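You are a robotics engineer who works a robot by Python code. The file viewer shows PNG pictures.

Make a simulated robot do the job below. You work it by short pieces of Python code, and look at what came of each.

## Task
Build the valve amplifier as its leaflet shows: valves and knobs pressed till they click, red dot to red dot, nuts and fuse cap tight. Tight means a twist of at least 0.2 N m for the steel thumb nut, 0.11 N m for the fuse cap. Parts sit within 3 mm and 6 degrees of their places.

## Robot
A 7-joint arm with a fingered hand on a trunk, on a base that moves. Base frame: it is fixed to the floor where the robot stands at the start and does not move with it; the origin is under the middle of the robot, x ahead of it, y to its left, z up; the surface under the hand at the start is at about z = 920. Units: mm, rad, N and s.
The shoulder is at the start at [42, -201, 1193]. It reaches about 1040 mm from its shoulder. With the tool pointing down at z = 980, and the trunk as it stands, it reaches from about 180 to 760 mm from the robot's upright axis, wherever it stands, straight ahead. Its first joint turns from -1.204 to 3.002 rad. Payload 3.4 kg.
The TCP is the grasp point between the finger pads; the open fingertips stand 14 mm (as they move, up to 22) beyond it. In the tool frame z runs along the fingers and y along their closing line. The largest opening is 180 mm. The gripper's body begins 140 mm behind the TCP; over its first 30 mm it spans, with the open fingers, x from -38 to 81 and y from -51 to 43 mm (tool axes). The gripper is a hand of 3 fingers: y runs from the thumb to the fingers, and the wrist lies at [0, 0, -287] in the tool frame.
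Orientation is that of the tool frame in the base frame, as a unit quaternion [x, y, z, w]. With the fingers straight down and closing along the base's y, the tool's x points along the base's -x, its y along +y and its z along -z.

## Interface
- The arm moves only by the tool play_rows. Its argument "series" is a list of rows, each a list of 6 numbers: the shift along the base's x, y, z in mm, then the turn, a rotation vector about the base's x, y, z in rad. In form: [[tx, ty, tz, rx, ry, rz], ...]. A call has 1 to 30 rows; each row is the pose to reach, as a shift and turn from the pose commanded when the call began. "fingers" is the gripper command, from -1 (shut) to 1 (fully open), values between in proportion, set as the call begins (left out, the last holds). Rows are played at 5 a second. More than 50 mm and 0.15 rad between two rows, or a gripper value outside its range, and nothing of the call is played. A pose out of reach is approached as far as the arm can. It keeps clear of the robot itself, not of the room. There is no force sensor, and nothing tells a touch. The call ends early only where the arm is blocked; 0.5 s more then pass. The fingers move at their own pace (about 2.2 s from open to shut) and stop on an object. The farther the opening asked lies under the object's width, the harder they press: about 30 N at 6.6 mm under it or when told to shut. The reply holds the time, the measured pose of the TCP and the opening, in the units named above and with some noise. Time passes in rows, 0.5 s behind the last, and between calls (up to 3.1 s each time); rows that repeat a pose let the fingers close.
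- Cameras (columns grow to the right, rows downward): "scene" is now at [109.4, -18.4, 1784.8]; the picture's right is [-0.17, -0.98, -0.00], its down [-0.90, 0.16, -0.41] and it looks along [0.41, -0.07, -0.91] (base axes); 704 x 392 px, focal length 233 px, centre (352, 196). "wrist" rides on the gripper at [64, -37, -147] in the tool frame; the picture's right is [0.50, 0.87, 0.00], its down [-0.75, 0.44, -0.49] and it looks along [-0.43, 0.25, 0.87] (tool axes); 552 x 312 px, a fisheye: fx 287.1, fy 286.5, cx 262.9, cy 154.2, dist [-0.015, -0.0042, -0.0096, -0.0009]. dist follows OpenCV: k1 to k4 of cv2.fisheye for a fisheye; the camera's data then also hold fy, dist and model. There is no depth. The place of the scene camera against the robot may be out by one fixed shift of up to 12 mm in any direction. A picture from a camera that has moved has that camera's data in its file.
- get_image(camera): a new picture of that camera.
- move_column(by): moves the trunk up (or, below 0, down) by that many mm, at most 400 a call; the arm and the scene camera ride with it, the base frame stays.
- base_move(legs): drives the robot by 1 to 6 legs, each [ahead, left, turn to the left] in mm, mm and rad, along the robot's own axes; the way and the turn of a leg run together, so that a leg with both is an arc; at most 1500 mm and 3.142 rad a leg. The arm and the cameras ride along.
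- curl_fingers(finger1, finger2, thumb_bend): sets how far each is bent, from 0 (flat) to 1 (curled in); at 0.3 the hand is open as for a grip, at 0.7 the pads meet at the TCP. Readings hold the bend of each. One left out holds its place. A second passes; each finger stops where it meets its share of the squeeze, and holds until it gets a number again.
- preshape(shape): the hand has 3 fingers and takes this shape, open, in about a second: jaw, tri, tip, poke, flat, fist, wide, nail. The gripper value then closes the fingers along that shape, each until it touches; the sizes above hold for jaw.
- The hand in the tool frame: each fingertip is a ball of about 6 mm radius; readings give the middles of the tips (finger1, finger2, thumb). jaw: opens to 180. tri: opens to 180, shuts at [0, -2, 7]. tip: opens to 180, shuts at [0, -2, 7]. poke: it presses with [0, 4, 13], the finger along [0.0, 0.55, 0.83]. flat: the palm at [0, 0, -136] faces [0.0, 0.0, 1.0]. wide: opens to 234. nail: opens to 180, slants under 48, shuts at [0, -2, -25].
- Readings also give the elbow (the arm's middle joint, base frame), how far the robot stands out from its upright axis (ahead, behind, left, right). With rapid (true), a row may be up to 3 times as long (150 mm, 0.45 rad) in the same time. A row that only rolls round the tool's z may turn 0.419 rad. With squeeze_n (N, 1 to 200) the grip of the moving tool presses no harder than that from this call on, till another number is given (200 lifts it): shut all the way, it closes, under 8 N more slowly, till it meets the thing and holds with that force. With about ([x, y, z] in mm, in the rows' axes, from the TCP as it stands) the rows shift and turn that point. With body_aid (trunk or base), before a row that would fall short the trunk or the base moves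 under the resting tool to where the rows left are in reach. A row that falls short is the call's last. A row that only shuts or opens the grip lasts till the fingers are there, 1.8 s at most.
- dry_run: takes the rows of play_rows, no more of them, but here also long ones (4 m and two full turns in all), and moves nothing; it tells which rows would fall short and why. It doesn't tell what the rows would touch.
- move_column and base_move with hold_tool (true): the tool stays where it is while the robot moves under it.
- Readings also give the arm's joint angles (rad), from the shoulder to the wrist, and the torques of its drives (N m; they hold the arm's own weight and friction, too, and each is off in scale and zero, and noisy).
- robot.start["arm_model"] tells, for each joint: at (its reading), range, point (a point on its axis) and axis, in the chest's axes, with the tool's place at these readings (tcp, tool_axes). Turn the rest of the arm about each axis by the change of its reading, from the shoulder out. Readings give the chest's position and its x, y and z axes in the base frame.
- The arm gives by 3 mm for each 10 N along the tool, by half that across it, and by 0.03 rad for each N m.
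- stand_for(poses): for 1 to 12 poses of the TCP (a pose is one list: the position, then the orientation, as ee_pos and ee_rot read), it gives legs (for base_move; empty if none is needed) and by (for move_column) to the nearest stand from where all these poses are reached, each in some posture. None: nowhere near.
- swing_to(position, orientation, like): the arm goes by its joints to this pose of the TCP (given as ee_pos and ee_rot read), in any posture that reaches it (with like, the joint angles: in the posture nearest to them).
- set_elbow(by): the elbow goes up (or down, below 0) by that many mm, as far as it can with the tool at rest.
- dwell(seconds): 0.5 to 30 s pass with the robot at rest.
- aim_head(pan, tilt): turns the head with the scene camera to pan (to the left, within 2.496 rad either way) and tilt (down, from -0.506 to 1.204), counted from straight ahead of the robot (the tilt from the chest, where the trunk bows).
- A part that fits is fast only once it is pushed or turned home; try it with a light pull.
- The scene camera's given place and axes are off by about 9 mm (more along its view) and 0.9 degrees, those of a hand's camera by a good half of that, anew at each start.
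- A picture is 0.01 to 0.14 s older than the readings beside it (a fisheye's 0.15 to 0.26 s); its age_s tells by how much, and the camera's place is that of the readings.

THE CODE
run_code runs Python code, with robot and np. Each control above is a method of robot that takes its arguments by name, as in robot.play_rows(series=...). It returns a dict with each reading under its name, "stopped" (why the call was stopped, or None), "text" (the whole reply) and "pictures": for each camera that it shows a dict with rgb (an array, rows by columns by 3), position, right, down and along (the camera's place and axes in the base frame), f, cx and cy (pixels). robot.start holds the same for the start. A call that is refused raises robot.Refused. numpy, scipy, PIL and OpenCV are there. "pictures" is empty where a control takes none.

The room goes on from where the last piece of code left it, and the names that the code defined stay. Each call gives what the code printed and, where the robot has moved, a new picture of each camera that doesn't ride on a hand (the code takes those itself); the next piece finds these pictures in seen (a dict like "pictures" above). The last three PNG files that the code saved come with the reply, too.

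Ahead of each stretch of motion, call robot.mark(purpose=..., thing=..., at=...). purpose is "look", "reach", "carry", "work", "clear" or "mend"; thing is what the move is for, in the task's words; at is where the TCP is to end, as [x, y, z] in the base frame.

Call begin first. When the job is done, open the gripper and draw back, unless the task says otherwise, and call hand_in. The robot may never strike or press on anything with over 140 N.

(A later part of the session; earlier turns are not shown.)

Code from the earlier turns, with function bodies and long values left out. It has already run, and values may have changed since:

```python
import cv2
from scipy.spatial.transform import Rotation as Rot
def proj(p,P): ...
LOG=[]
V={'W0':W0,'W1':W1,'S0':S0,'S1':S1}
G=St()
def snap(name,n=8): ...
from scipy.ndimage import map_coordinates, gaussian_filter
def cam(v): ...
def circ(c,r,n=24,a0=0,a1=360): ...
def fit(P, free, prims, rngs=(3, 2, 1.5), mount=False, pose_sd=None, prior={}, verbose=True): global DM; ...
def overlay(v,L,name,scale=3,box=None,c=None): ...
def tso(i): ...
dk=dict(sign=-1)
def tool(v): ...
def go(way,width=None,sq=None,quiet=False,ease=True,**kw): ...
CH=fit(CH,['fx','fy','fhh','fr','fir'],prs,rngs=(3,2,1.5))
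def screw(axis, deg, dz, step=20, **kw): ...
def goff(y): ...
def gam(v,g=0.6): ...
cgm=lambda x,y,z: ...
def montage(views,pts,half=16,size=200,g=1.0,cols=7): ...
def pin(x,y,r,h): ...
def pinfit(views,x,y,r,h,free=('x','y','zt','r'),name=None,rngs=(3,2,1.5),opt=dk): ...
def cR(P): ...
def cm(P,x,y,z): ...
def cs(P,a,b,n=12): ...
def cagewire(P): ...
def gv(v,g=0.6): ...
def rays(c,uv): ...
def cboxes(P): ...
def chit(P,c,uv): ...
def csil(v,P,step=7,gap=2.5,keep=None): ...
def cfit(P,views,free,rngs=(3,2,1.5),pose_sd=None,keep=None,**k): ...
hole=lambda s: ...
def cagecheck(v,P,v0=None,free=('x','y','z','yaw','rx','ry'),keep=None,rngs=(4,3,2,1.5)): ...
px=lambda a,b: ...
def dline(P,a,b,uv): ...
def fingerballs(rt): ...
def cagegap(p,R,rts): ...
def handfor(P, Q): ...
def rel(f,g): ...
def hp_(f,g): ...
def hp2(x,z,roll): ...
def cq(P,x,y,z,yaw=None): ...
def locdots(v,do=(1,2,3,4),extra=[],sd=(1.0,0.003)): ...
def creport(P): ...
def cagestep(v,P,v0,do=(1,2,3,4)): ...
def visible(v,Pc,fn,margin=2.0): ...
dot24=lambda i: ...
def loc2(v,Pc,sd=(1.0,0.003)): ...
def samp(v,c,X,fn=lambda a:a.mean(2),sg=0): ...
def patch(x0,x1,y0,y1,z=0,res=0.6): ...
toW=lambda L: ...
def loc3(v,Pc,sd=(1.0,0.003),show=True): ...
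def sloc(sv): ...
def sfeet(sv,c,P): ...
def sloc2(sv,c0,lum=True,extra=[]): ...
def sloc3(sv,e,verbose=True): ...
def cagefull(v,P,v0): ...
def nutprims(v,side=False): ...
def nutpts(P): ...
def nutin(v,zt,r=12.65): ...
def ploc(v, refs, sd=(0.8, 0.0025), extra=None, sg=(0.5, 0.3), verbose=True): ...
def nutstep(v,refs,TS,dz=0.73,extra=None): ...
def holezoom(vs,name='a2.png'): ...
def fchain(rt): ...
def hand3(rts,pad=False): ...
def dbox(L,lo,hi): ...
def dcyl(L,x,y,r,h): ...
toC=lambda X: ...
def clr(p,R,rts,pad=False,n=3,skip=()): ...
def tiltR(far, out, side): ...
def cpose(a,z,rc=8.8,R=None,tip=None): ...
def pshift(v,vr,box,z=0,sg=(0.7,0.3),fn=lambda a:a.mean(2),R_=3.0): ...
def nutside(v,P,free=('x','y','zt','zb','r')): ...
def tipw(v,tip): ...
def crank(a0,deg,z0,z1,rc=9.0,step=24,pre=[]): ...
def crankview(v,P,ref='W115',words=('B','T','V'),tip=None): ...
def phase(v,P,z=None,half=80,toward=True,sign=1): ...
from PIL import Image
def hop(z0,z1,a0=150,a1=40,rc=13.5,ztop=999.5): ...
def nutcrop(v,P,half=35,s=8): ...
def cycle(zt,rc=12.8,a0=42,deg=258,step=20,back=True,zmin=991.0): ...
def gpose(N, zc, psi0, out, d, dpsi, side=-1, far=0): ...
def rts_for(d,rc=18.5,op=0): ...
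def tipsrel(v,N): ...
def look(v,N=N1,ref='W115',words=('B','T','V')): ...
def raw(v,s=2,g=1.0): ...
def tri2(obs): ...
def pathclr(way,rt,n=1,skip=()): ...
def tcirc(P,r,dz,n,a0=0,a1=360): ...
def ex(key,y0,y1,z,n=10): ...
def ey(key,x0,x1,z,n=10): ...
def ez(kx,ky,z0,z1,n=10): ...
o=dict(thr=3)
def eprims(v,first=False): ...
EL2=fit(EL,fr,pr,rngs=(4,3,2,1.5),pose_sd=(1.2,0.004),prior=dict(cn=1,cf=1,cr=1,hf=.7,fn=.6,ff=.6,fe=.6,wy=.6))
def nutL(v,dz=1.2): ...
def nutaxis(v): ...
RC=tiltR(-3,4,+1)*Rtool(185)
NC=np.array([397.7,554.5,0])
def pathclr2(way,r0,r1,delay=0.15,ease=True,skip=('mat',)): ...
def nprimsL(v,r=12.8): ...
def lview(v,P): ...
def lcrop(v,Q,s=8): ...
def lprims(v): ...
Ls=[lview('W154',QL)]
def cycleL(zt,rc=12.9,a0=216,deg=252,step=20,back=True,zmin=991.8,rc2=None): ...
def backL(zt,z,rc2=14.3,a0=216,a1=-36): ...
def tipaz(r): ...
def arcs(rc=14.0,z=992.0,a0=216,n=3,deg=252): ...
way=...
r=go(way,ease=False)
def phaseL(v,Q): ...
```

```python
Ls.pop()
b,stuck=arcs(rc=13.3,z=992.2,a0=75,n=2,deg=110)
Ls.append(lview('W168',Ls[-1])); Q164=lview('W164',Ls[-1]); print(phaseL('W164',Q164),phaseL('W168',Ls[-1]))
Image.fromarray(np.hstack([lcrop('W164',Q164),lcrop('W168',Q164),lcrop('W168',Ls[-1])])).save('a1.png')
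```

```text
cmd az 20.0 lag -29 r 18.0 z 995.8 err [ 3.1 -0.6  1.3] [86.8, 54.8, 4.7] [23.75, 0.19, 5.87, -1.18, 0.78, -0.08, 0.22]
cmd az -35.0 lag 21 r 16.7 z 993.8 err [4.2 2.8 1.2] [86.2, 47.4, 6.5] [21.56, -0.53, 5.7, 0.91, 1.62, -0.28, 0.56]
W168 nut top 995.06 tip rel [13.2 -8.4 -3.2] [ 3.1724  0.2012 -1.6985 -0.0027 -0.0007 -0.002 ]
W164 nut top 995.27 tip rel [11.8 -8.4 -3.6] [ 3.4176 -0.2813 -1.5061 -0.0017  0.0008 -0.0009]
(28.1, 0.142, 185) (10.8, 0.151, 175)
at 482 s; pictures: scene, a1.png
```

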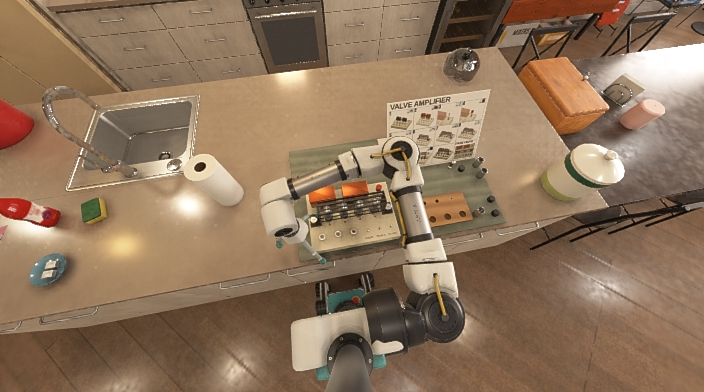

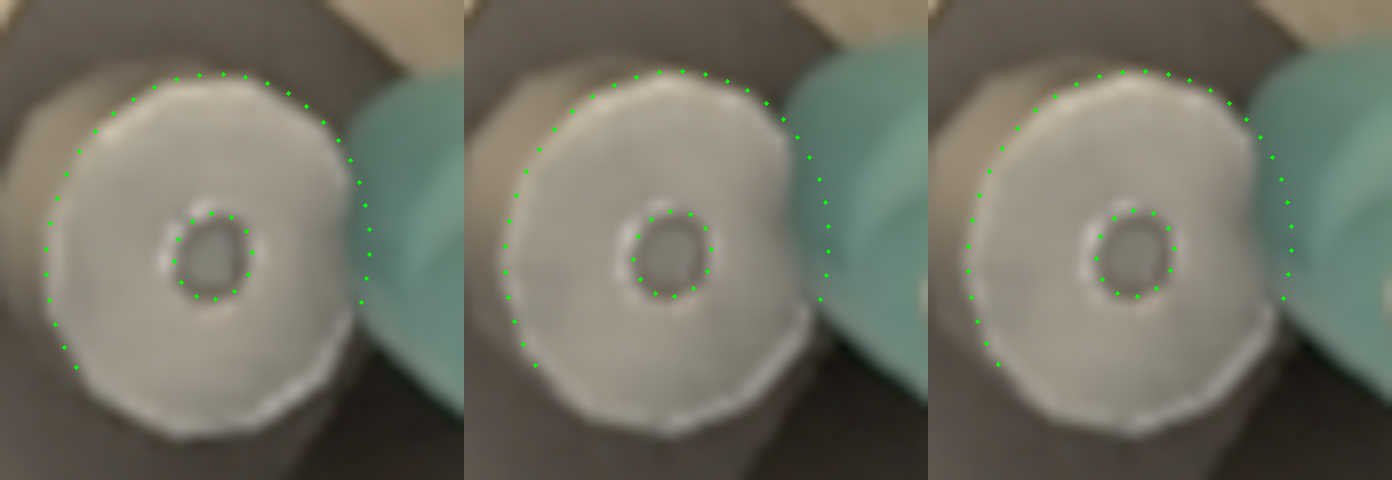

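```python
NL=np.array([398.0,554.2,0])
for out,far in ((9,0),(9,-3),(9,-5),(7,-5),(10,-4)):
    s=[]
    for dp in (12,9,6,0,-6,-9,-12,-15):
        p,R=gpose(NL,993.0,185,out,2.5,dp,side=1,far=far); c1=clr(p,R,rts_for(2.5,15.5),skip=('feet','chassis'),n=1)[0]; c2=clr(p,R,(22.5,)*3,skip=('feet','chassis'),n=1)[0]; s.append((dp,c1[0][:3],c1[1],c2[0][:3],c2[1]))
    p,R=gpose(NL,993.0,185,out,2.5,0,side=1,far=far)
    print(out,far,s,[round(float((p+R.apply([16*np.cos(np.radians(a)),16*np.sin(np.radians(a)),7]))[2]),1) for a in (30,150,270)])
```

```text
9 0 [(12, 'cag', 1.8, 'cag', 0.9), (9, 'cag', 3.5, 'cov', 1.5), (6, 'cag', 5.3, 'cov', 2.0), (0, 'cov', 6.6, 'cov', 3.4), (-6, 'cag', 5.1, 'cag', 4.3), (-9, 'cag', 3.4, 'cag', 2.5), (-12, 'cag', 1.7, 'cag', 0.7), (-15, 'cag', -0.1, 'cag', -1.1)] [994.3, 994.3, 990.5]
9 -3 [(12, 'cag', 2.0, 'cag', 1.1), (9, 'cag', 3.8, 'cag', 3.0), (6, 'cag', 5.5, 'cag', 4.6), (0, 'cag', 8.3, 'cov', 6.4), (-6, 'cag', 4.6, 'cag', 4.1), (-9, 'cag', 2.8, 'cag', 2.3), (-12, 'cag', 0.9, 'cag', 0.6), (-15, 'cag', -0.9, 'cag', -1.1)] [995.0, 993.5, 990.5]
9 -5 [(12, 'cag', 2.1, 'cag', 1.3), (9, 'cag', 4.0, 'cag', 3.0), (6, 'cag', 5.8, 'cag', 4.6), (0, 'cag', 7.6, 'cag', 7.3), (-6, 'cag', 3.9, 'cag', 3.9), (-9, 'cag', 2.1, 'cag', 2.2), (-12, 'cag', 0.2, 'cag', 0.3), (-15, 'cag', -1.7, 'cag', -1.5)] [995.5, 993.0, 990.5]
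7 -5 [(12, 'cag', 1.4, 'cag', 0.8), (9, 'cag', 3.3, 'cag', 2.5), (6, 'cag', 5.1, 'cag', 4.1), (0, 'cag', 6.8, 'cag', 6.7), (-6, 'cag', 3.0, 'cag', 3.2), (-9, 'cag', 1.2, 'cag', 1.4), (-12, 'cag', -0.7, 'cag', -0.4), (-15, 'cag', -2.5, 'cag', -2.3)] [995.2, 992.8, 991.1]
10 -4 [(12, 'cag', 2.4, 'cag', 1.5), (9, 'cag', 4.2, 'cag', 3.2), (6, 'cag', 6.0, 'cag', 4.9), (0, 'cag', 8.4, 'cov', 7.1), (-6, 'cag', 4.7, 'cag', 4.3), (-9, 'cag', 2.9, 'cag', 2.6), (-12, 'cag', 1.0, 'cag', 0.9), (-15, 'cag', -0.9, 'cag', -1.0)] [995.4, 993.4, 990.2]
at 482 s; pictures: none, as the robot has not moved
```

```python
offL=np.array([1.6,0.9,0.6]); FAR=-2
p1,R1=gpose(NL,993.0,185,9,2.5,10,side=1,far=FAR); print(p1)
p0=G.p.copy()
way=[(cpose(-15,994,20),RC,12),(cpose(10,1018,16),RC,25),(p1-offL+[-50,26,28],R1,12),(p1-offL+[-3,10,22],R1,12),(p1-offL+[0,1.5,11],R1,14),(p1-offL,R1,6)]
pathclr2(way,96,23,delay=0.15); print(); pathclr2(way,96,23,delay=0.6)
```

```text
[396.83398486 557.60915245 999.90957169]
0 [330. 590. 993.] 82 [  6.   1. 993.] [('feet', 5.3), ('chassis', 7.8)]
1 [ 328.  594. 1005.] 73 [  -3.    8. 1004.] [('chassis', 14.8), ('feet', 16.6)]
2 [ 326.  598. 1017.] 65 [ -12.   16. 1016.] [('chassis', 24.8), ('feet', 28.0)]
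3 [ 333.  593. 1021.] 57 [ -11.   17. 1019.] [('chassis', 29.2), ('feet', 31.6)]
4 [ 340.  588. 1024.] 49 [ -11.   18. 1022.] [('ts2', 31.9), ('chassis', 33.6)]
5 [ 347.  584. 1028.] 41 [ -11.   18. 1025.] [('ts2', 30.4), ('cage', 35.2)]
6 [ 356.  581. 1027.] 32 [ -10.   17. 1023.] [('ts2', 29.7), ('cage', 33.1)]
7 [ 366.  577. 1025.] 24 [  -8.   16. 1021.] [('cage', 31.0), ('ts2', 33.3)]
8 [ 375.  574. 1024.] 23 [  -0.   13. 1020.] [('cage', 27.3), ('covL', 29.1)]
9 [ 384.  571. 1023.] 23 [   9.   10. 1018.] [('covL', 20.0), ('cage', 20.1)]
10 [ 394.  568. 1022.] 23 [  19.    6. 1017.] [('covL', 11.8), ('cage', 12.2)]
11 [ 395.  563. 1016.] 23 [  20.    2. 1012.] [('covL', 7.7), ('cage', 7.8)]
12 [ 397.  559. 1011.] 23 [  22.   -2. 1006.] [('cage', 3.5), ('covL', 4.9)]
13 [ 397.  558. 1005.] 23 [  22.   -3. 1001.] [('cage', 2.9), ('covL', 3.6)]
14 [ 397.  558. 1000.] 23 [ 22.  -4. 996.] [('cage', 2.4), ('covL', 3.2)]
15 [ 397.  558. 1000.] 23 [ 22.  -4. 995.] [('cage', 2.3), ('covL', 3.2)]
16 [ 397.  558. 1000.] 23 [ 22.  -4. 995.] [('cage', 2.3), ('covL', 3.2)]

0 [330. 590. 993.] 96 [ 19.  -5. 994.] [('feet', 6.4), ('chassis', 8.9)]
1 [ 328.  594. 1005.] 92 [  14.    1. 1006.] [('cage', 16.9), ('feet', 18.1)]
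2 [ 326.  598. 1017.] 84 [   5.    8. 1017.] [('cage', 23.9), ('feet', 29.4)]
3 [ 333.  593. 1021.] 76 [   6.   11. 1021.] [('cage', 26.8), ('chassis', 29.6)]
4 [ 340.  588. 1024.] 67 [   6.   12. 1024.] [('cage', 29.2), ('chassis', 34.1)]
5 [ 347.  584. 1028.] 59 [   6.   13. 1027.] [('ts2', 30.0), ('cage', 31.0)]
6 [ 356.  581. 1027.] 51 [   8.   12. 1025.] [('ts2', 25.8), ('cage', 28.8)]
7 [ 366.  577. 1025.] 43 [  10.   11. 1023.] [('ts2', 24.9), ('cage', 26.8)]
8 [ 375.  574. 1024.] 34 [  11.   10. 1021.] [('covL', 23.1), ('cage', 25.1)]
9 [ 384.  571. 1023.] 26 [  13.    9. 1019.] [('covL', 18.4), ('cage', 19.5)]
10 [ 394.  568. 1022.] 23 [  19.    6. 1017.] [('covL', 11.8), ('cage', 12.2)]
11 [ 395.  563. 1016.] 23 [  20.    2. 1012.] [('covL', 7.7), ('cage', 7.8)]
12 [ 397.  559. 1011.] 23 [  22.   -2. 1006.] [('cage', 3.5), ('covL', 4.9)]
13 [ 397.  558. 1005.] 23 [  22.   -3. 1001.] [('cage', 2.9), ('covL', 3.6)]
14 [ 397.  558. 1000.] 23 [ 22.  -4. 996.] [('cage', 2.4), ('covL', 3.2)]
15 [ 397.  558. 1000.] 23 [ 22.  -4. 995.] [('cage', 2.3), ('covL', 3.2)]
16 [ 397.  558. 1000.] 23 [ 22.  -4. 995.] [('cage', 2.3), ('covL', 3.2)]
at 482 s; pictures: none, as the robot has not moved
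```

```python
robot.mark(purpose='reach',thing='thumb nut',at=[float(x) for x in p1])
r=go([(cpose(-15,994.5,20),RC,12),(cpose(10,1016,18),RC,25)],ease=False)
way=[(p1-offL+[-50,26,28],R1,11),(p1-offL+[-3,10,22],R1,11),(p1-offL+[0,1.5,11],R1,14),(p1-offL,R1,6)]
r=go(way,width=33,sq=30); print(r['fingertips'],r['joint torques'])
def lookL(v):
    snap(v); V[v].pop('E',None); fit(EL2,[],eprims(v),rngs=(4,3,2,1.5),pose_sd=(1.5,0.003),verbose=False); V[v]['E']=G.last[1][v]
    Q=fit(dict(x=397.5,y=554.0,zt=995.6,r=12.85),['x','y'],[(v,lambda P:circ([P['x'],P['y'],P['zt']],P['r'],32),{})],rngs=(4,3,2,1.5),verbose=False)
    print(v,V[v]['E'].round(4),round(Q['x'],1),round(Q['y'],1),'phase',phase(v,Q,z=Q['zt'],half=179)); tipsrel(v,np.array([Q['x'],Q['y'],0])); return Q
QA=lookL('W169'); Image.fromarray(nutcrop('W169',QA,60,6)).save('a1.png'); Image.fromarray(raw('W169')).save('a2.png')
```

```text
t 483.2 pos [327.1, 600.4, 1013.9] err [ 0.5  3.  -1. ] yaw -175.0 tilt [ 3.25 -3.53] w 180.3 bend [0.33, 0.3, 0.29] q [ 1.77  0.08 -1.6   1.85 -1.46  1.58  0.18] elb [432.2, 285.0, 1321.6]  
t 487.0 pos [396.4, 558.2, 999.5] err [1.2 1.5 0.2] yaw -164.8 tilt [ 4.28 -7.97] w 32.5 bend [0.63, 0.63, 0.63] q [ 1.75  0.17 -1.65  1.77 -1.5   1.64 -0.18] elb [435.8, 248.9, 1313.0]  
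[[20.3, 10.8, 6.9], [-18.3, 10.7, 7.8], [-0.9, -23.7, 7.7]] [26.43, 0.56, 6.48, -2.13, 0.54, 0.16, 0.16]
W169 [ 1.1442 -1.2905 -1.5985 -0.0095  0.      0.0011] 397.0 552.9 phase (8.2, 0.151, 214)
[ 21.6  -2.9 994.5] 21.8 -8.0
[-15.6 -13.1 992.4] 20.4 -140.0
[ -7.6  24.3 987.5] 25.5 107.0
at 487 s; pictures: scene, a1.png, a2.png
```

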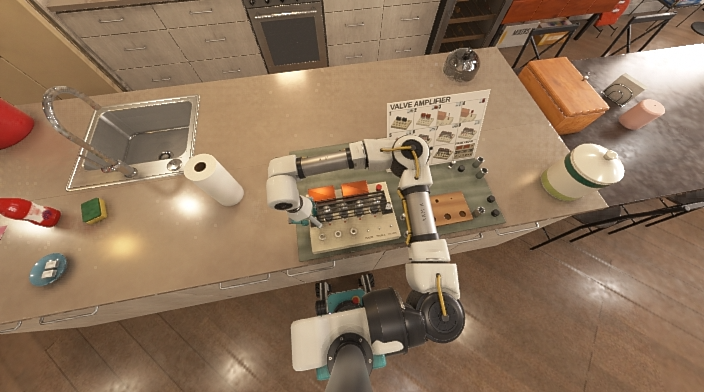

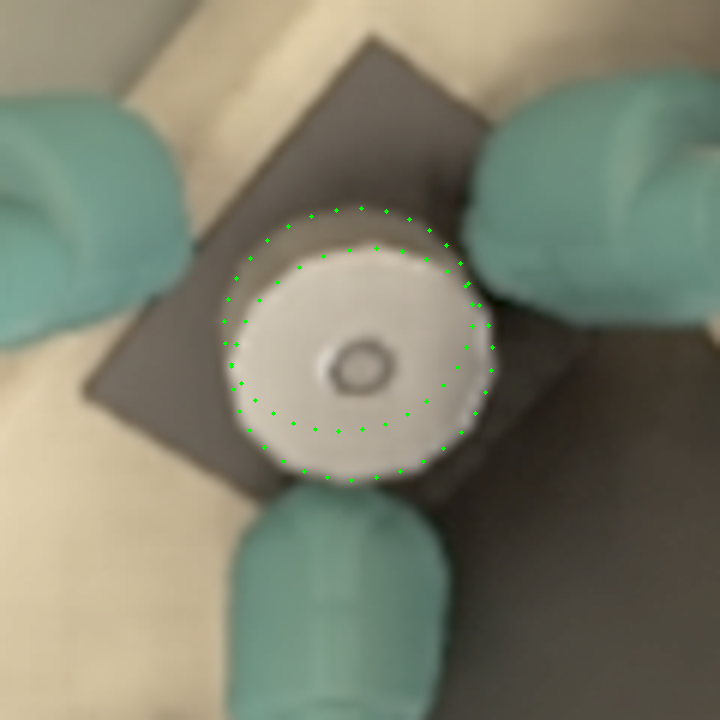

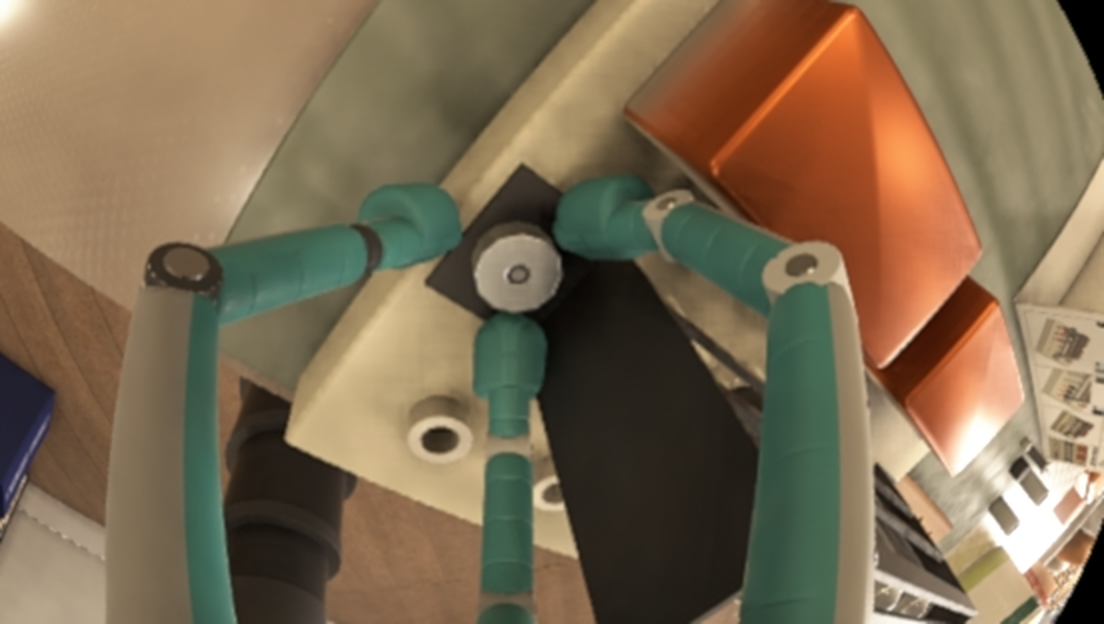

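```python
robot.mark(purpose='work',thing='thumb nut',at=[float(x) for x in G.p])
p0=G.p+[0,-0.6,0.6]
r=go([(p0,G.R)]*3,width=6,sq=32,ease=False); rg=r; print(r['fingertips'],r['joint torques'])
QB=lookL('W170'); Image.fromarray(nutcrop('W170',QB,60,6)).save('a1.png')
```

```text
t 488.9 pos [397.0, 558.0, 999.0] err [ 1.8  1.9 -0.9] yaw -164.7 tilt [ 4.27 -7.85] w 23.8 bend [0.66, 0.66, 0.65] q [ 1.75  0.17 -1.65  1.77 -1.5   1.63 -0.18] elb [433.4, 252.4, 1313.2]  
[[15.1, 5.4, 6.3], [-14.5, 10.6, 5.3], [-0.5, -11.9, 3.9]] [27.7, 0.31, 6.62, -1.57, 0.9, 0.99, 0.12]
W170 [ 2.7322  2.7176 -4.7383 -0.0348  0.0158 -0.0025] 397.9 553.4 phase (18.1, 0.089, 148)
[ 15.    0.7 991.7] 15.0 3.0
[-12.3 -11.7 993.3] 17.0 -136.0
[ -4.6  13.5 990.7] 14.3 109.0
at 489 s; pictures: scene, a1.png
```

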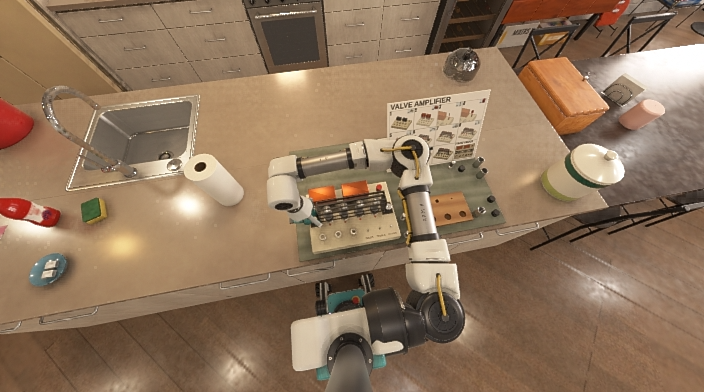

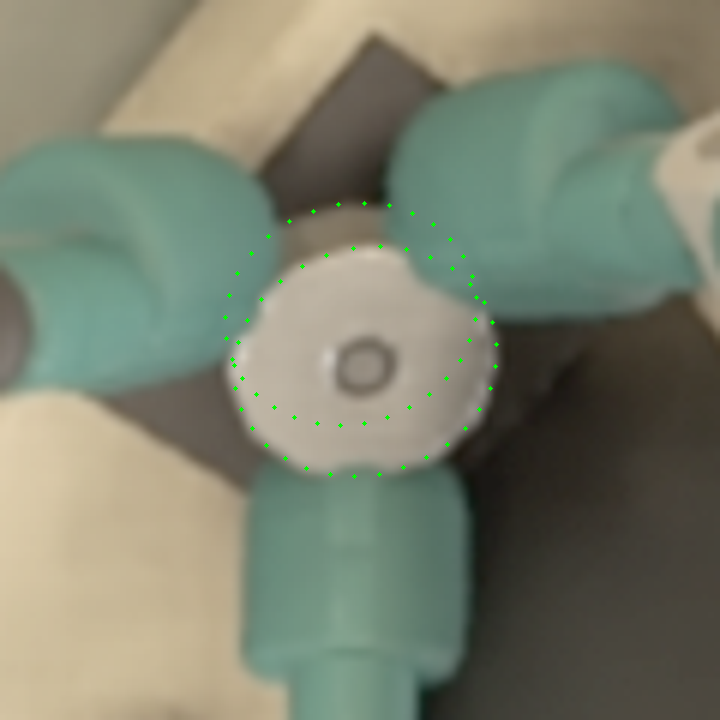

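```python
axL=NL[:2]-offL[:2]
def lookL(v,loc=False):
    snap(v); V[v].pop('E',None); T=tool(v)[0]
    Q=fit(dict(x=397.0,y=554.0,zt=995.6,r=12.85,rh=3.2),['x','y'],[(v,lambda P:circ([P['x'],P['y'],P['zt']],P['r'],32),{})],rngs=(5,3,2,1.5),verbose=False)
    print(v,round(Q['x'],1),round(Q['y'],1),'phase',phase(v,Q,z=Q['zt'],half=179)); tipsrel(v,np.array([Q['x'],Q['y'],0])); return Q
r=screw(axL,21,0,step=4); QC=lookL('W171'); Image.fromarray(np.hstack([nutcrop('W170',QB,40,8),nutcrop('W171',QC,40,8)])).save('a1.png')
```

```text
t 490.9 pos [399.5, 558.9, 998.0] err [ 3.2  2.6 -1.9] yaw 174.3 tilt [ 1.04 -8.75] w 23.8 bend [0.67, 0.65, 0.65] q [ 1.75  0.17 -1.67  1.72 -1.45  1.63  0.14] elb [435.5, 250.6, 1317.3]  
[27.7, 0.74, 6.46, 0.41, 1.82, 1.46, 0.21] [[12.8, 6.9, 5.7], [-15.0, 9.0, 6.5], [-0.2, -12.0, 5.2]]
W171 395.7 554.6 phase (14.8, 0.147, 123)
[ 14.2  -5.5 994.2] 15.2 -21.0
[-13.6  -4.8 992.8] 14.5 -160.0
[  3.3  14.5 991.4] 14.9 77.0
at 491 s; pictures: scene, a1.png
```

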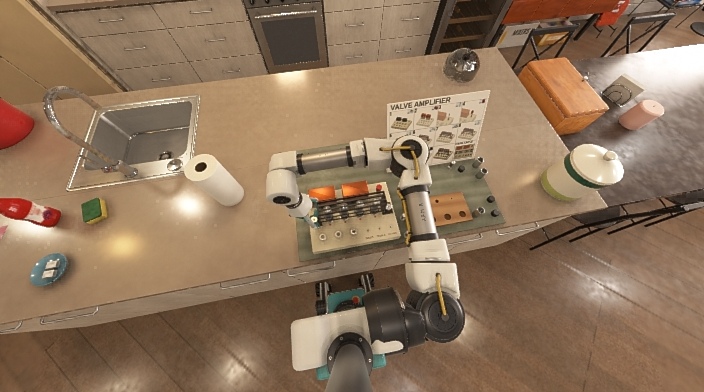

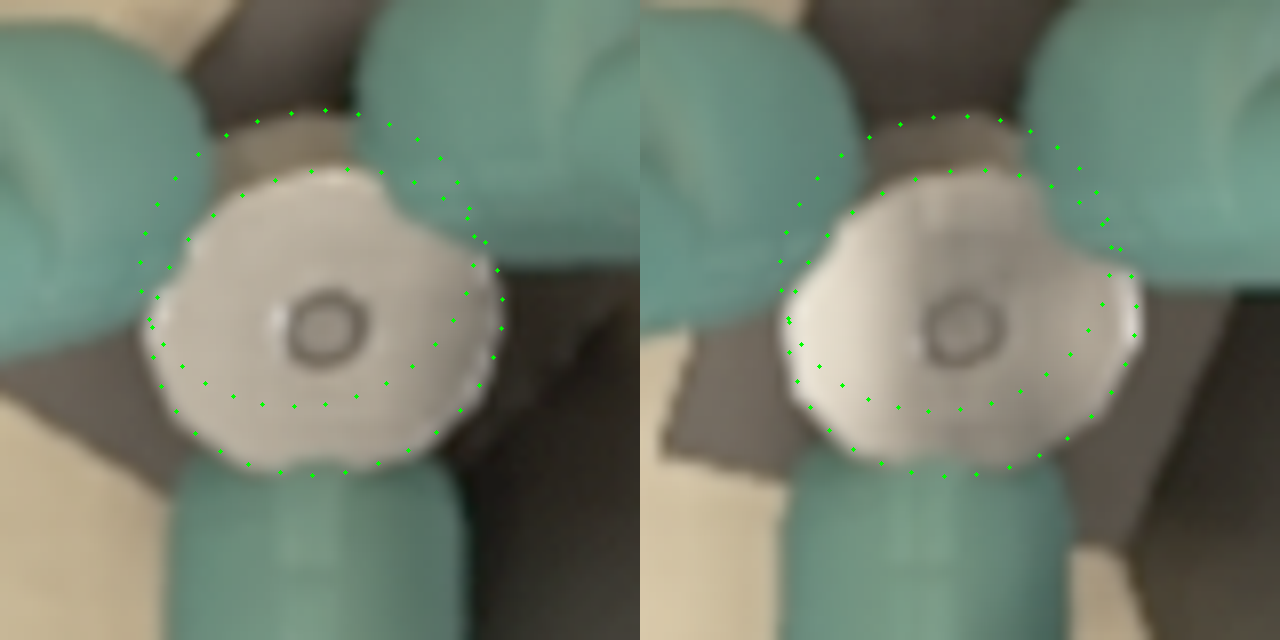

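```python
def gL(dp,zc=993.0): 
    p,R=gpose(NL,zc,185,9,2.3,dp,side=1,far=FAR); return p-offL,R
def ratchet(a_from=-11,a0=11,a1=-12,sq=32,name=None):
    r=go([gL(a_from),gL(a_from+3),(*gL(a0),5,0.12)],width=31,sq=sq,ease=False,quiet=True); t0=r['joint torques'][6]
    if name: Q=lookL(name)
    way=[gL(a0),gL(a0)]+[gL(a0+(a1-a0)*f) for f in (0.15,0.35,0.55,0.75,0.92,1,1)]
    r=go(way,width=6,sq=sq,ease=False); print('q7',t0,'->',r['joint torques'][6],r['fingertips'],r['joint torques']); return r
r=ratchet(-11,name='W172'); 
r=ratchet(-12,name='W173');
QC=lookL('W174'); Image.fromarray(np.hstack([nutcrop(v,QC,40,6) for v in ('W172','W173','W174')])).save('a1.png')
```

```text
W172 396.2 554.0 phase (15.8, 0.142, 185)
[ 18.5  -1.7 995.1] 18.5 -5.0
[-14.6 -11.7 994. ] 18.7 -141.0
[ -4.8  17.8 992.6] 18.4 105.0
t 495.1 pos [396.2, 560.3, 998.1] err [-0.4  3.6 -1.2] yaw 173.5 tilt [ 0.87 -8.64] w 25.4 bend [0.65, 0.67, 0.65] q [ 1.74  0.17 -1.66  1.72 -1.46  1.64  0.15] elb [434.9, 251.3, 1312.6]  
q7 0.11 -> 0.22 [[14.6, 9.2, 5.6], [-13.0, 5.8, 5.1], [-0.5, -11.5, 4.0]] [28.3, 1.4, 6.79, -3.52, -0.09, 0.88, 0.22]
W173 396.5 552.1 phase (29.8, 0.134, 185)
[ 19.7  -1.2 995.1] 19.7 -3.0
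[-14.2  -7.4 995.1] 16.0 -153.0
[ -4.8  18.2 994.6] 18.8 105.0
t 499.6 pos [399.0, 558.5, 998.8] err [ 2.4  1.8 -0.5] yaw 173.3 tilt [ 0.73 -8.86] w 26.5 bend [0.66, 0.66, 0.65] q [ 1.74  0.17 -1.66  1.71 -1.46  1.65  0.15] elb [436.5, 251.4, 1308.5]  
q7 0.14 -> 0.3 [[14.0, 6.8, 5.9], [-16.5, 7.3, 5.7], [0.0, -11.8, 3.6]] [26.19, -0.45, 7.21, -0.95, 1.11, 0.41, 0.3]
W174 395.9 554.2 phase (0.0, 0.16, 113)
[ 15.1  -5.6 994.3] 16.1 -20.0
[-15.3  -2.6 993.6] 15.5 -170.0
[  3.3  14.6 993.3] 14.9 77.0
at 500 s; pictures: scene, a1.png
```

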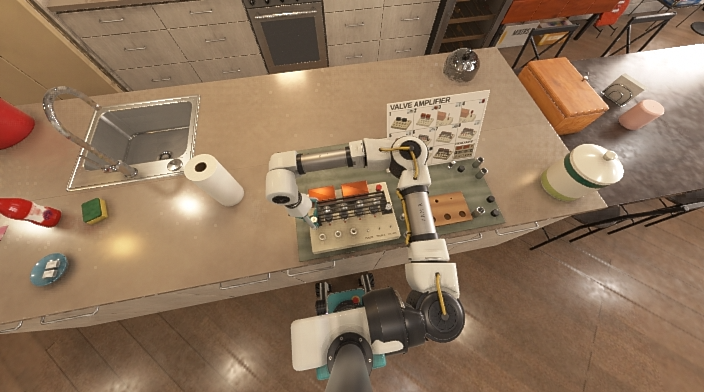

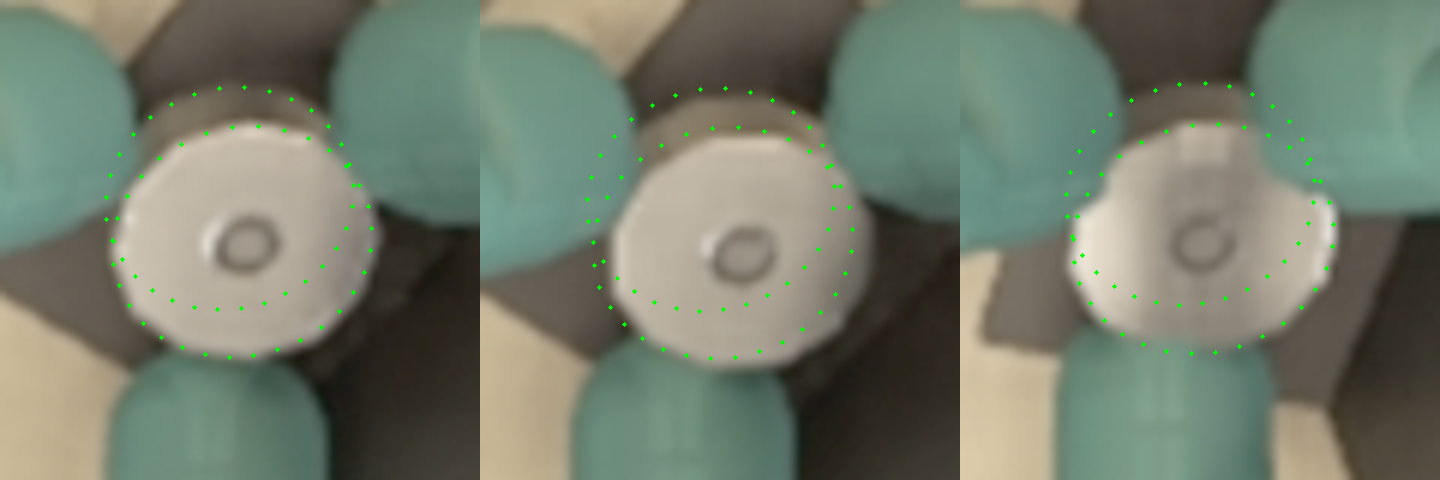

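```python
def ratchet(a_from=-12,a0=11,a1=-12,sq=32,name=None,w=33):
    r=go([gL(a_from),gL(a_from+1.5),gL(a_from+4),(*gL(a0),5,0.12)],width=w,sq=sq,ease=False,quiet=True); t0=r['joint torques'][6]
    if name: Q=lookL(name)
    way=[gL(a0),gL(a0)]+[gL(a0+(a1-a0)*f) for f in (0.15,0.35,0.55,0.75,0.92,1,1)]
    r=go(way,width=6,sq=sq,ease=False); print('q7',t0,'->',r['joint torques'][6],r['fingertips'],r['joint torques']); return r
r=ratchet(name='W175'); QC=lookL('W176')
if r['joint torques'][6]<0.5: r=ratchet(name='W177'); QC=lookL('W178')
Image.fromarray(np.hstack([nutcrop(v,QC,40,6) for v in ('W175','W176','W177','W178') if v in V])).save('a1.png')
```

```text
W175 396.7 553.9 phase (0.8, 0.151, 185)
[ 18.1   0.3 995.4] 18.1 1.0
[-14.3 -10.4 992.8] 17.7 -144.0
[ -3.3  18.7 992.8] 18.9 100.0
t 504.9 pos [398.8, 564.0, 1001.1] err [2.2 7.3 1.8] yaw 173.3 tilt [ 0.74 -8.75] w 7.3 bend [0.72, 0.72, 0.67] q [ 1.74  0.16 -1.66  1.7  -1.46  1.64  0.15] elb [436.5, 250.3, 1312.1]  
q7 0.12 -> 0.16 [[3.8, -9.1, 3.9], [-5.4, -8.3, 3.5], [-0.4, -7.5, 5.2]] [26.17, 2.43, 4.31, -0.31, 0.64, 2.91, 0.16]
W176 396.7 554.7 phase (15.7, 0.19, 81)
[  5.5  17.2 995.4] 18.0 72.0
[ -3.8  17.5 995.6] 17.9 102.0
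[  1.1  15.9 994.2] 15.9 86.0
W177 396.2 555.2 phase (2.5, 0.156, 214)
[ 21.4  -3.1 995.7] 21.6 -8.0
[-15.9 -14.  994.2] 21.2 -139.0
[ -5.8  24.  989.7] 24.7 104.0
t 510.1 pos [401.0, 558.0, 999.1] err [ 4.4  1.3 -0.2] yaw 173.2 tilt [ 0.85 -8.75] w 23.3 bend [0.67, 0.65, 0.65] q [ 1.73  0.17 -1.66  1.71 -1.47  1.64  0.15] elb [434.4, 249.2, 1312.8]  
q7 0.05 -> 0.27 [[10.3, 7.3, 5.6], [-17.2, 7.2, 7.7], [0.6, -13.0, 4.1]] [25.97, -1.27, 7.04, 1.17, 2.14, 0.61, 0.27]
W178 396.3 555.0 phase (10.3, 0.188, 135)
[ 12.6  -6.8 994. ] 14.4 -28.0
[-14.6  -3.8 991.1] 15.1 -166.0
[  5.5  14.5 992.1] 15.5 69.0
at 510 s; pictures: scene, a1.png
```

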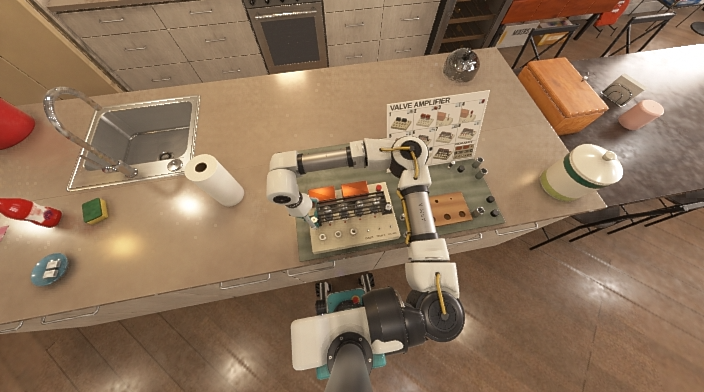

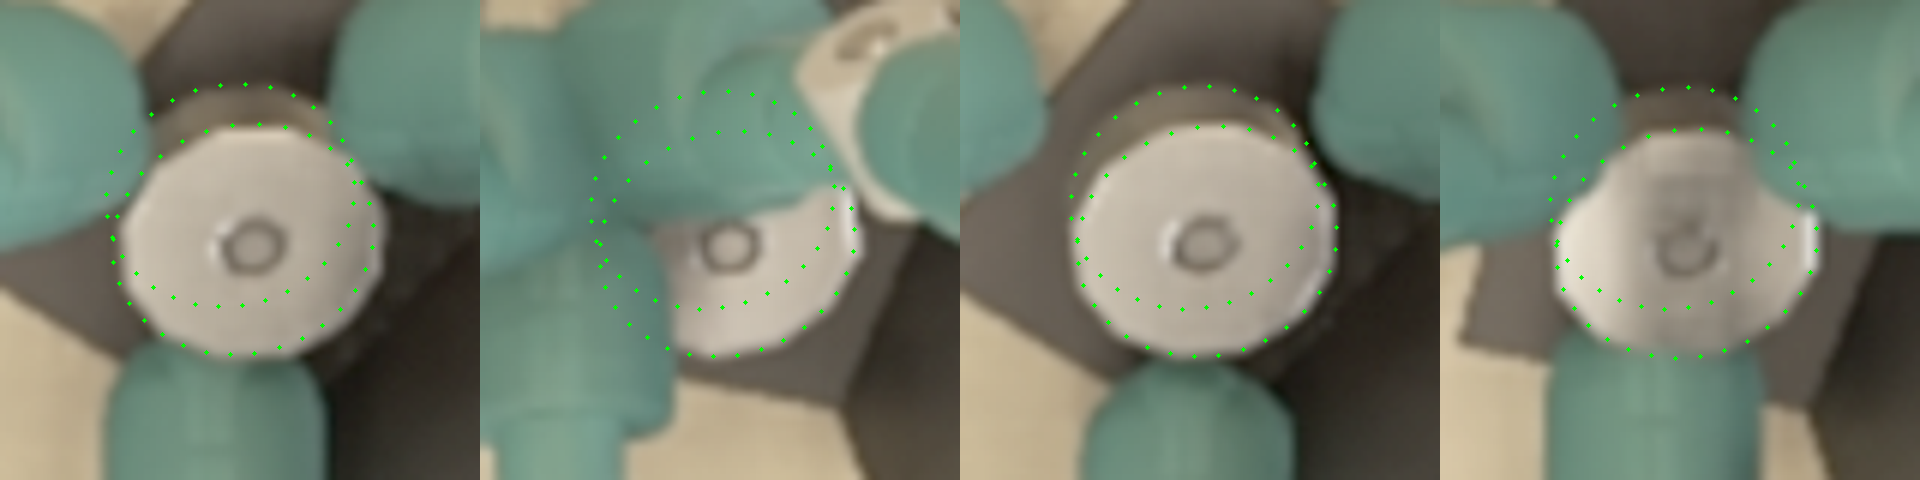

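```python
print([(r['t'],r['width']) for p,R,r in LOG[-9:]])
def gL(dp,zc=992.6,d=2.3): 
    p,R=gpose(NL,zc,185,9,d,dp,side=1,far=FAR); return p-offL,R
r=go([gL(-12),gL(-10),gL(-6),gL(-1,d=1.5),gL(-1,d=1.5)],width=30,sq=14,ease=False); print(r['fingertips'])
QC=lookL('W179'); Image.fromarray(nutcrop('W179',QC,50,7)).save('a1.png')
pc,Rc=gL(-1,d=1.5)
for a in range(0,360,45): print(a,clr(pc+offL+5*np.array([np.cos(np.radians(a)),np.sin(np.radians(a)),0]),Rc,(20.5,)*3,n=2))
```

```text
[(490.9, 23.8), (493.0, 30.5), (495.1, 25.4), (497.2, 30.2), (499.6, 26.5), (501.9, 32.8), (504.9, 7.3), (507.4, 33.2), (510.1, 23.3)]
t 511.8 pos [399.2, 558.3, 1000.3] err [3.2 2.4 1.4] yaw -175.8 tilt [ 2.46 -8.37] w 30.2 bend [0.65, 0.64, 0.63] q [ 1.73  0.18 -1.65  1.74 -1.49  1.64 -0.01] elb [437.0, 252.7, 1310.5]  
[[14.0, 10.2, 6.7], [-18.6, 7.9, 7.3], [0.7, -16.3, 3.6]]
W179 395.9 553.3 phase (12.9, 0.156, 178)
[ 15.6  -7.1 995.1] 17.2 -24.0
[-17.   -7.2 993.1] 18.5 -157.0
[  0.5  18.6 993.8] 18.6 89.0
0 [('covL', 1.8), ('feet', 3.8)]
45 [('covL', 2.9), ('chassis', 4.6)]
90 [('chassis', 5.2), ('feet', 6.0)]
135 [('chassis', 4.8), ('feet', 6.0)]
180 [('chassis', 4.3), ('feet', 4.3)]
225 [('cage', 2.0), ('feet', 2.4)]
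270 [('cage', 1.7), ('feet', 2.0)]
315 [('feet', 2.2), ('cage', 3.2)]
at 512 s; pictures: scene, a1.png
```

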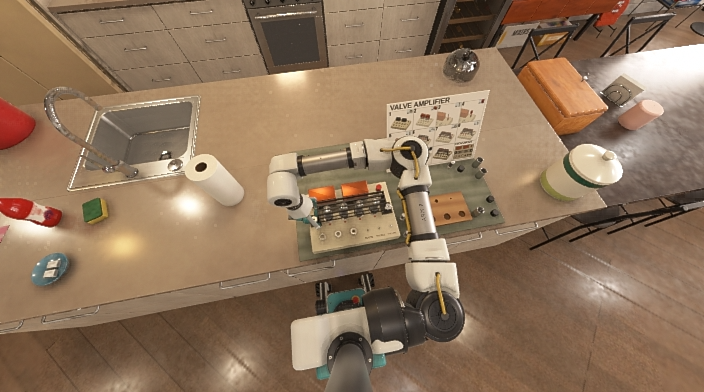

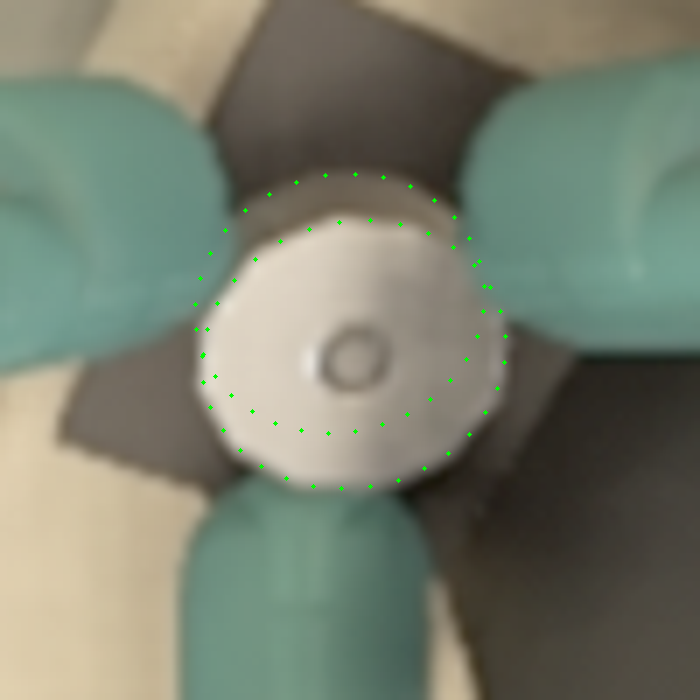

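```python
def hula(n,rho=5.3,per=9,a0=90,c=None):
    c=G.p.copy() if c is None else c; way=[(c+rho*np.array([np.cos(np.radians(a0+360*i/per)),np.sin(np.radians(a0+360*i/per)),0]),G.R) for i in range(int(n*per)+1)]+[(c,G.R)]
    r=go(way,ease=False); print(r['fingertips'],r['joint torques']); return r
r=hula(2); QD=lookL('W180'); Image.fromarray(np.hstack([nutcrop('W179',QC,40,8),nutcrop('W180',QD,40,8)])).save('a1.png')
```

```text
t 516.4 pos [399.3, 558.5, 1000.3] err [3.3 2.6 1.4] yaw -175.8 tilt [ 2.59 -8.49] w 27.8 bend [0.65, 0.64, 0.64] q [ 1.73  0.17 -1.65  1.74 -1.49  1.65 -0.01] elb [438.8, 250.2, 1311.0]  
[[14.5, 9.4, 6.8], [-18.5, 8.0, 8.3], [0.2, -15.1, 5.0]] [25.61, -0.1, 6.54, 0.23, 1.24, 0.83, 0.2]
W180 395.5 553.3 phase (4.8, 0.091, 164)
[ 17.3  -5.3 995.5] 18.1 -17.0
[-15.6  -6.6 992.6] 16.9 -157.0
[  1.3  18.  993.1] 18.1 86.0
at 516 s; pictures: scene, a1.png
```

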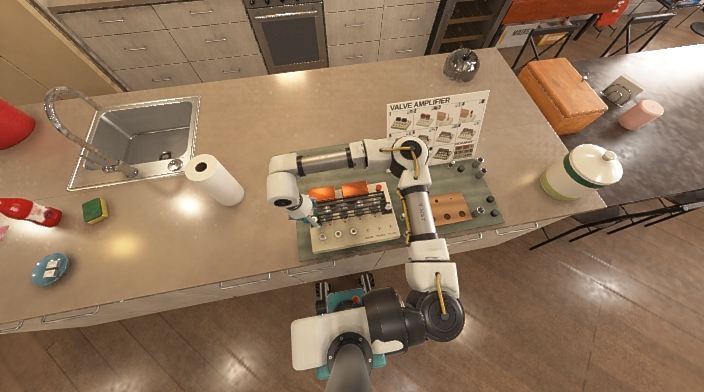

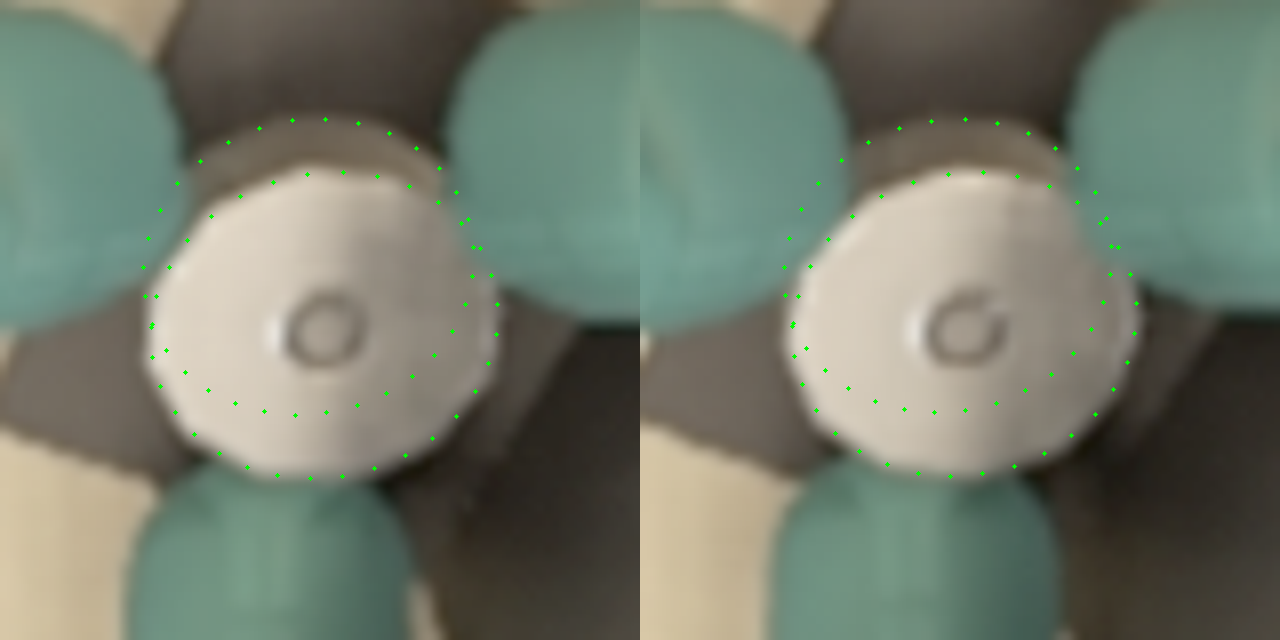

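```python
def fprims(v): return [(v,ex('cn',120,147,58),o),(v,ex('cn',53,75,58),o),(v,ex('cf',55,110,58),o),(v,ey('cr',58,97,58),o),(v,ex('hf',138,166,0),o),(v,ez('fn','wy',45,115),o),(v,ex('ff',150,161,2.4),o),(v,ey('fe',10,22,2.4),o),(v,ey('fe',-23,-14,2.4),o),(v,ex('fn',150,161,2.4,10),o),(v,lambda P:tso(3)(CH),dk)]
def nz(v): return [(v,lambda P:circ([P['x'],P['y'],P['z'+v]],P['r'],60),dict(thr=3))]
vs=['W169','W172','W173','W175','W177','W179','W180']
for v in vs: V[v].pop('E',None)
P0=dict(EL2,x=397.5,y=553.8,r=12.85,fn=-25.2,ff=24.0,**{'z'+v:995.6 for v in vs})
pr=[q for v in vs for q in fprims(v)]
P1=fit(P0,['cn','cf','cr','hf','fn','ff','fe','wy'],pr,rngs=(4,3,2,1.5),pose_sd=(1.5,0.003),prior=dict(cn=1,cf=1,cr=1,hf=.7,fn=.6,ff=.6,fe=.6,wy=.6))
for v in vs: V[v]['E']=G.last[1][v]
pr+= [q for v in vs for q in nz(v)]
P2=fit(P1,['x','y','r']+['z'+v for v in vs[1:]],pr,rngs=(3,2,1.5),pose_sd=(1.5,0.003))
for v in vs: V[v]['E']=G.last[1][v]
Image.fromarray(np.vstack([overlay(v,[q[1](P2) for q in pr if q[0]==v],None,2) for v in ('W177','W180')])).save('a2.png')
```

```text
n 744 med|res| px 0.10 cost 224 cn=55.71(0.30) cf=108.73(0.47) cr=48.50(0.40) hf=-118.19(0.12) fn=-25.54(0.13) ff=24.18(0.22) fe=164.60(0.12) wy=122.67(0.11)
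W169 [ 1.141  -0.8953 -0.6429 -0.0025 -0.0035  0.0027]
W172 [ 2.6479 -1.0214 -1.2703 -0.0023 -0.0007 -0.0247]
W173 [-0.3205  1.9748 -1.4722 -0.0042 -0.0073 -0.0011]
W175 [ 0.9088 -0.0043 -0.7335 -0.0018 -0.0019 -0.0066]
W177 [ 2.2922 -2.7349 -0.4729  0.0004 -0.0016 -0.0168]
W179 [ 2.5968 -1.6636 -0.9749  0.0004 -0.0011 -0.0269]
W180 [ 1.6597 -0.0381 -0.7209  0.0007 -0.0003  0.0015]
n 1114 med|res| px 0.12 cost 374 x=397.59(0.04) y=553.94(0.05) r=12.85(0.02) zW172=995.39(0.16) zW173=995.14(0.17) zW175=995.22(0.17) zW177=996.11(0.18) zW179=996.12(0.16) zW180=996.02(0.16)
W169 [ 1.1595 -1.1118 -0.5402 -0.0017 -0.0037  0.0023]
W172 [ 2.7344 -1.1641 -1.2778 -0.0021 -0.0007 -0.0255]
W173 [-0.2766  1.9243 -1.4903 -0.0042 -0.0072 -0.0015]
W175 [ 1.014  -0.0306 -0.8136 -0.0022 -0.0016 -0.0071]
W177 [ 2.0524 -2.843  -0.1261  0.0026 -0.0024 -0.0159]
W179 [ 2.5665 -1.7044 -0.8436  0.0012 -0.0013 -0.0269]
W180 [ 1.6162 -0.0761 -0.5663  0.0017 -0.0005  0.0016]
at 516 s; pictures: a2.png
```

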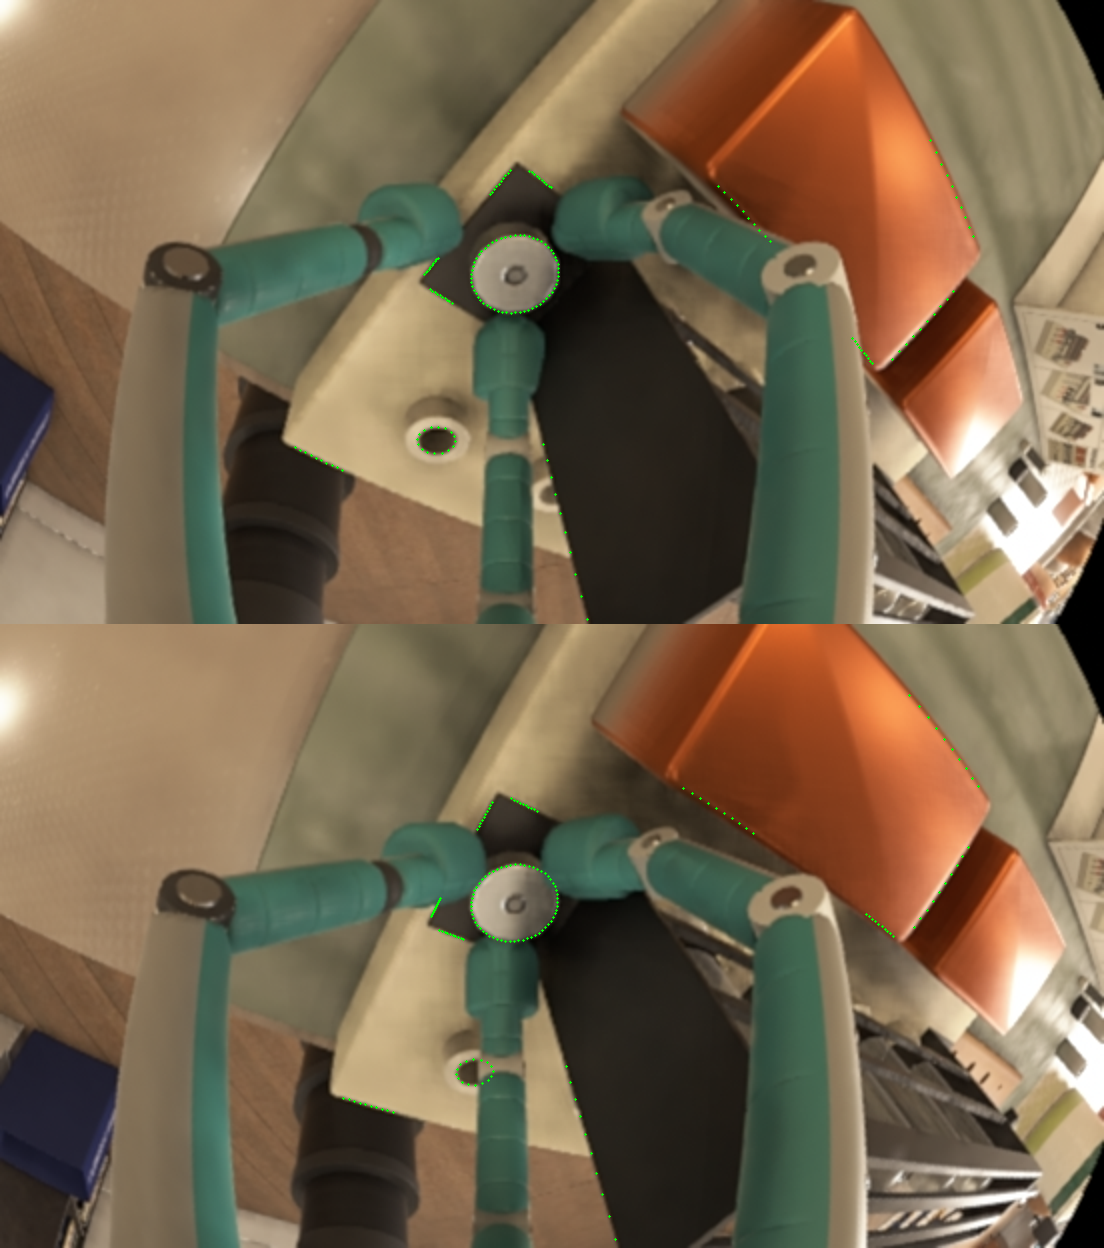

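```python
def holecrop(v,P,half=9,s=20):
    c=cam(v); Q=fit(dict(P,r=12.85),['x','y'],[(v,lambda P:circ([P['x'],P['y'],P['zt']],P['r'],60),dict(thr=3))],rngs=(3,2,1.5),verbose=False)
    m=proj(c,np.array([[Q['x'],Q['y'],Q['zt']]]))[0]; g=V[v]['rgb'].astype(float).mean(2)
    xs=np.arange(-half,half,1/s); X,Y=np.meshgrid(xs+m[0],xs+m[1]); a=map_coordinates(g,[Y,X],order=3); lo,hi=np.percentile(a,[0.5,99.5]); a=np.clip((a-lo)/(hi-lo),0,1)*255
    im=np.dstack([a]*3).astype(np.uint8).copy(); cv2.drawMarker(im,(half*s,half*s),(0,255,0),0,12,1); cv2.putText(im,v,(2,14),0,0.5,(0,255,255),1); return im
PL=dict(x=397.6,y=553.9,zt=995.6); PR=dict(x=424.5,y=259.8,zt=995.6)
r1=[holecrop(v,PL) for v in ('W169','W172','W175','W177')]; r2=[holecrop(v,PL) for v in ('W179','W180')]+[holecrop(v,PR) for v in ('W136','W141')]
Image.fromarray(np.vstack([np.hstack(r1),np.hstack(r2)])).save('a1.png')
```

```text
at 516 s; pictures: a1.png
```

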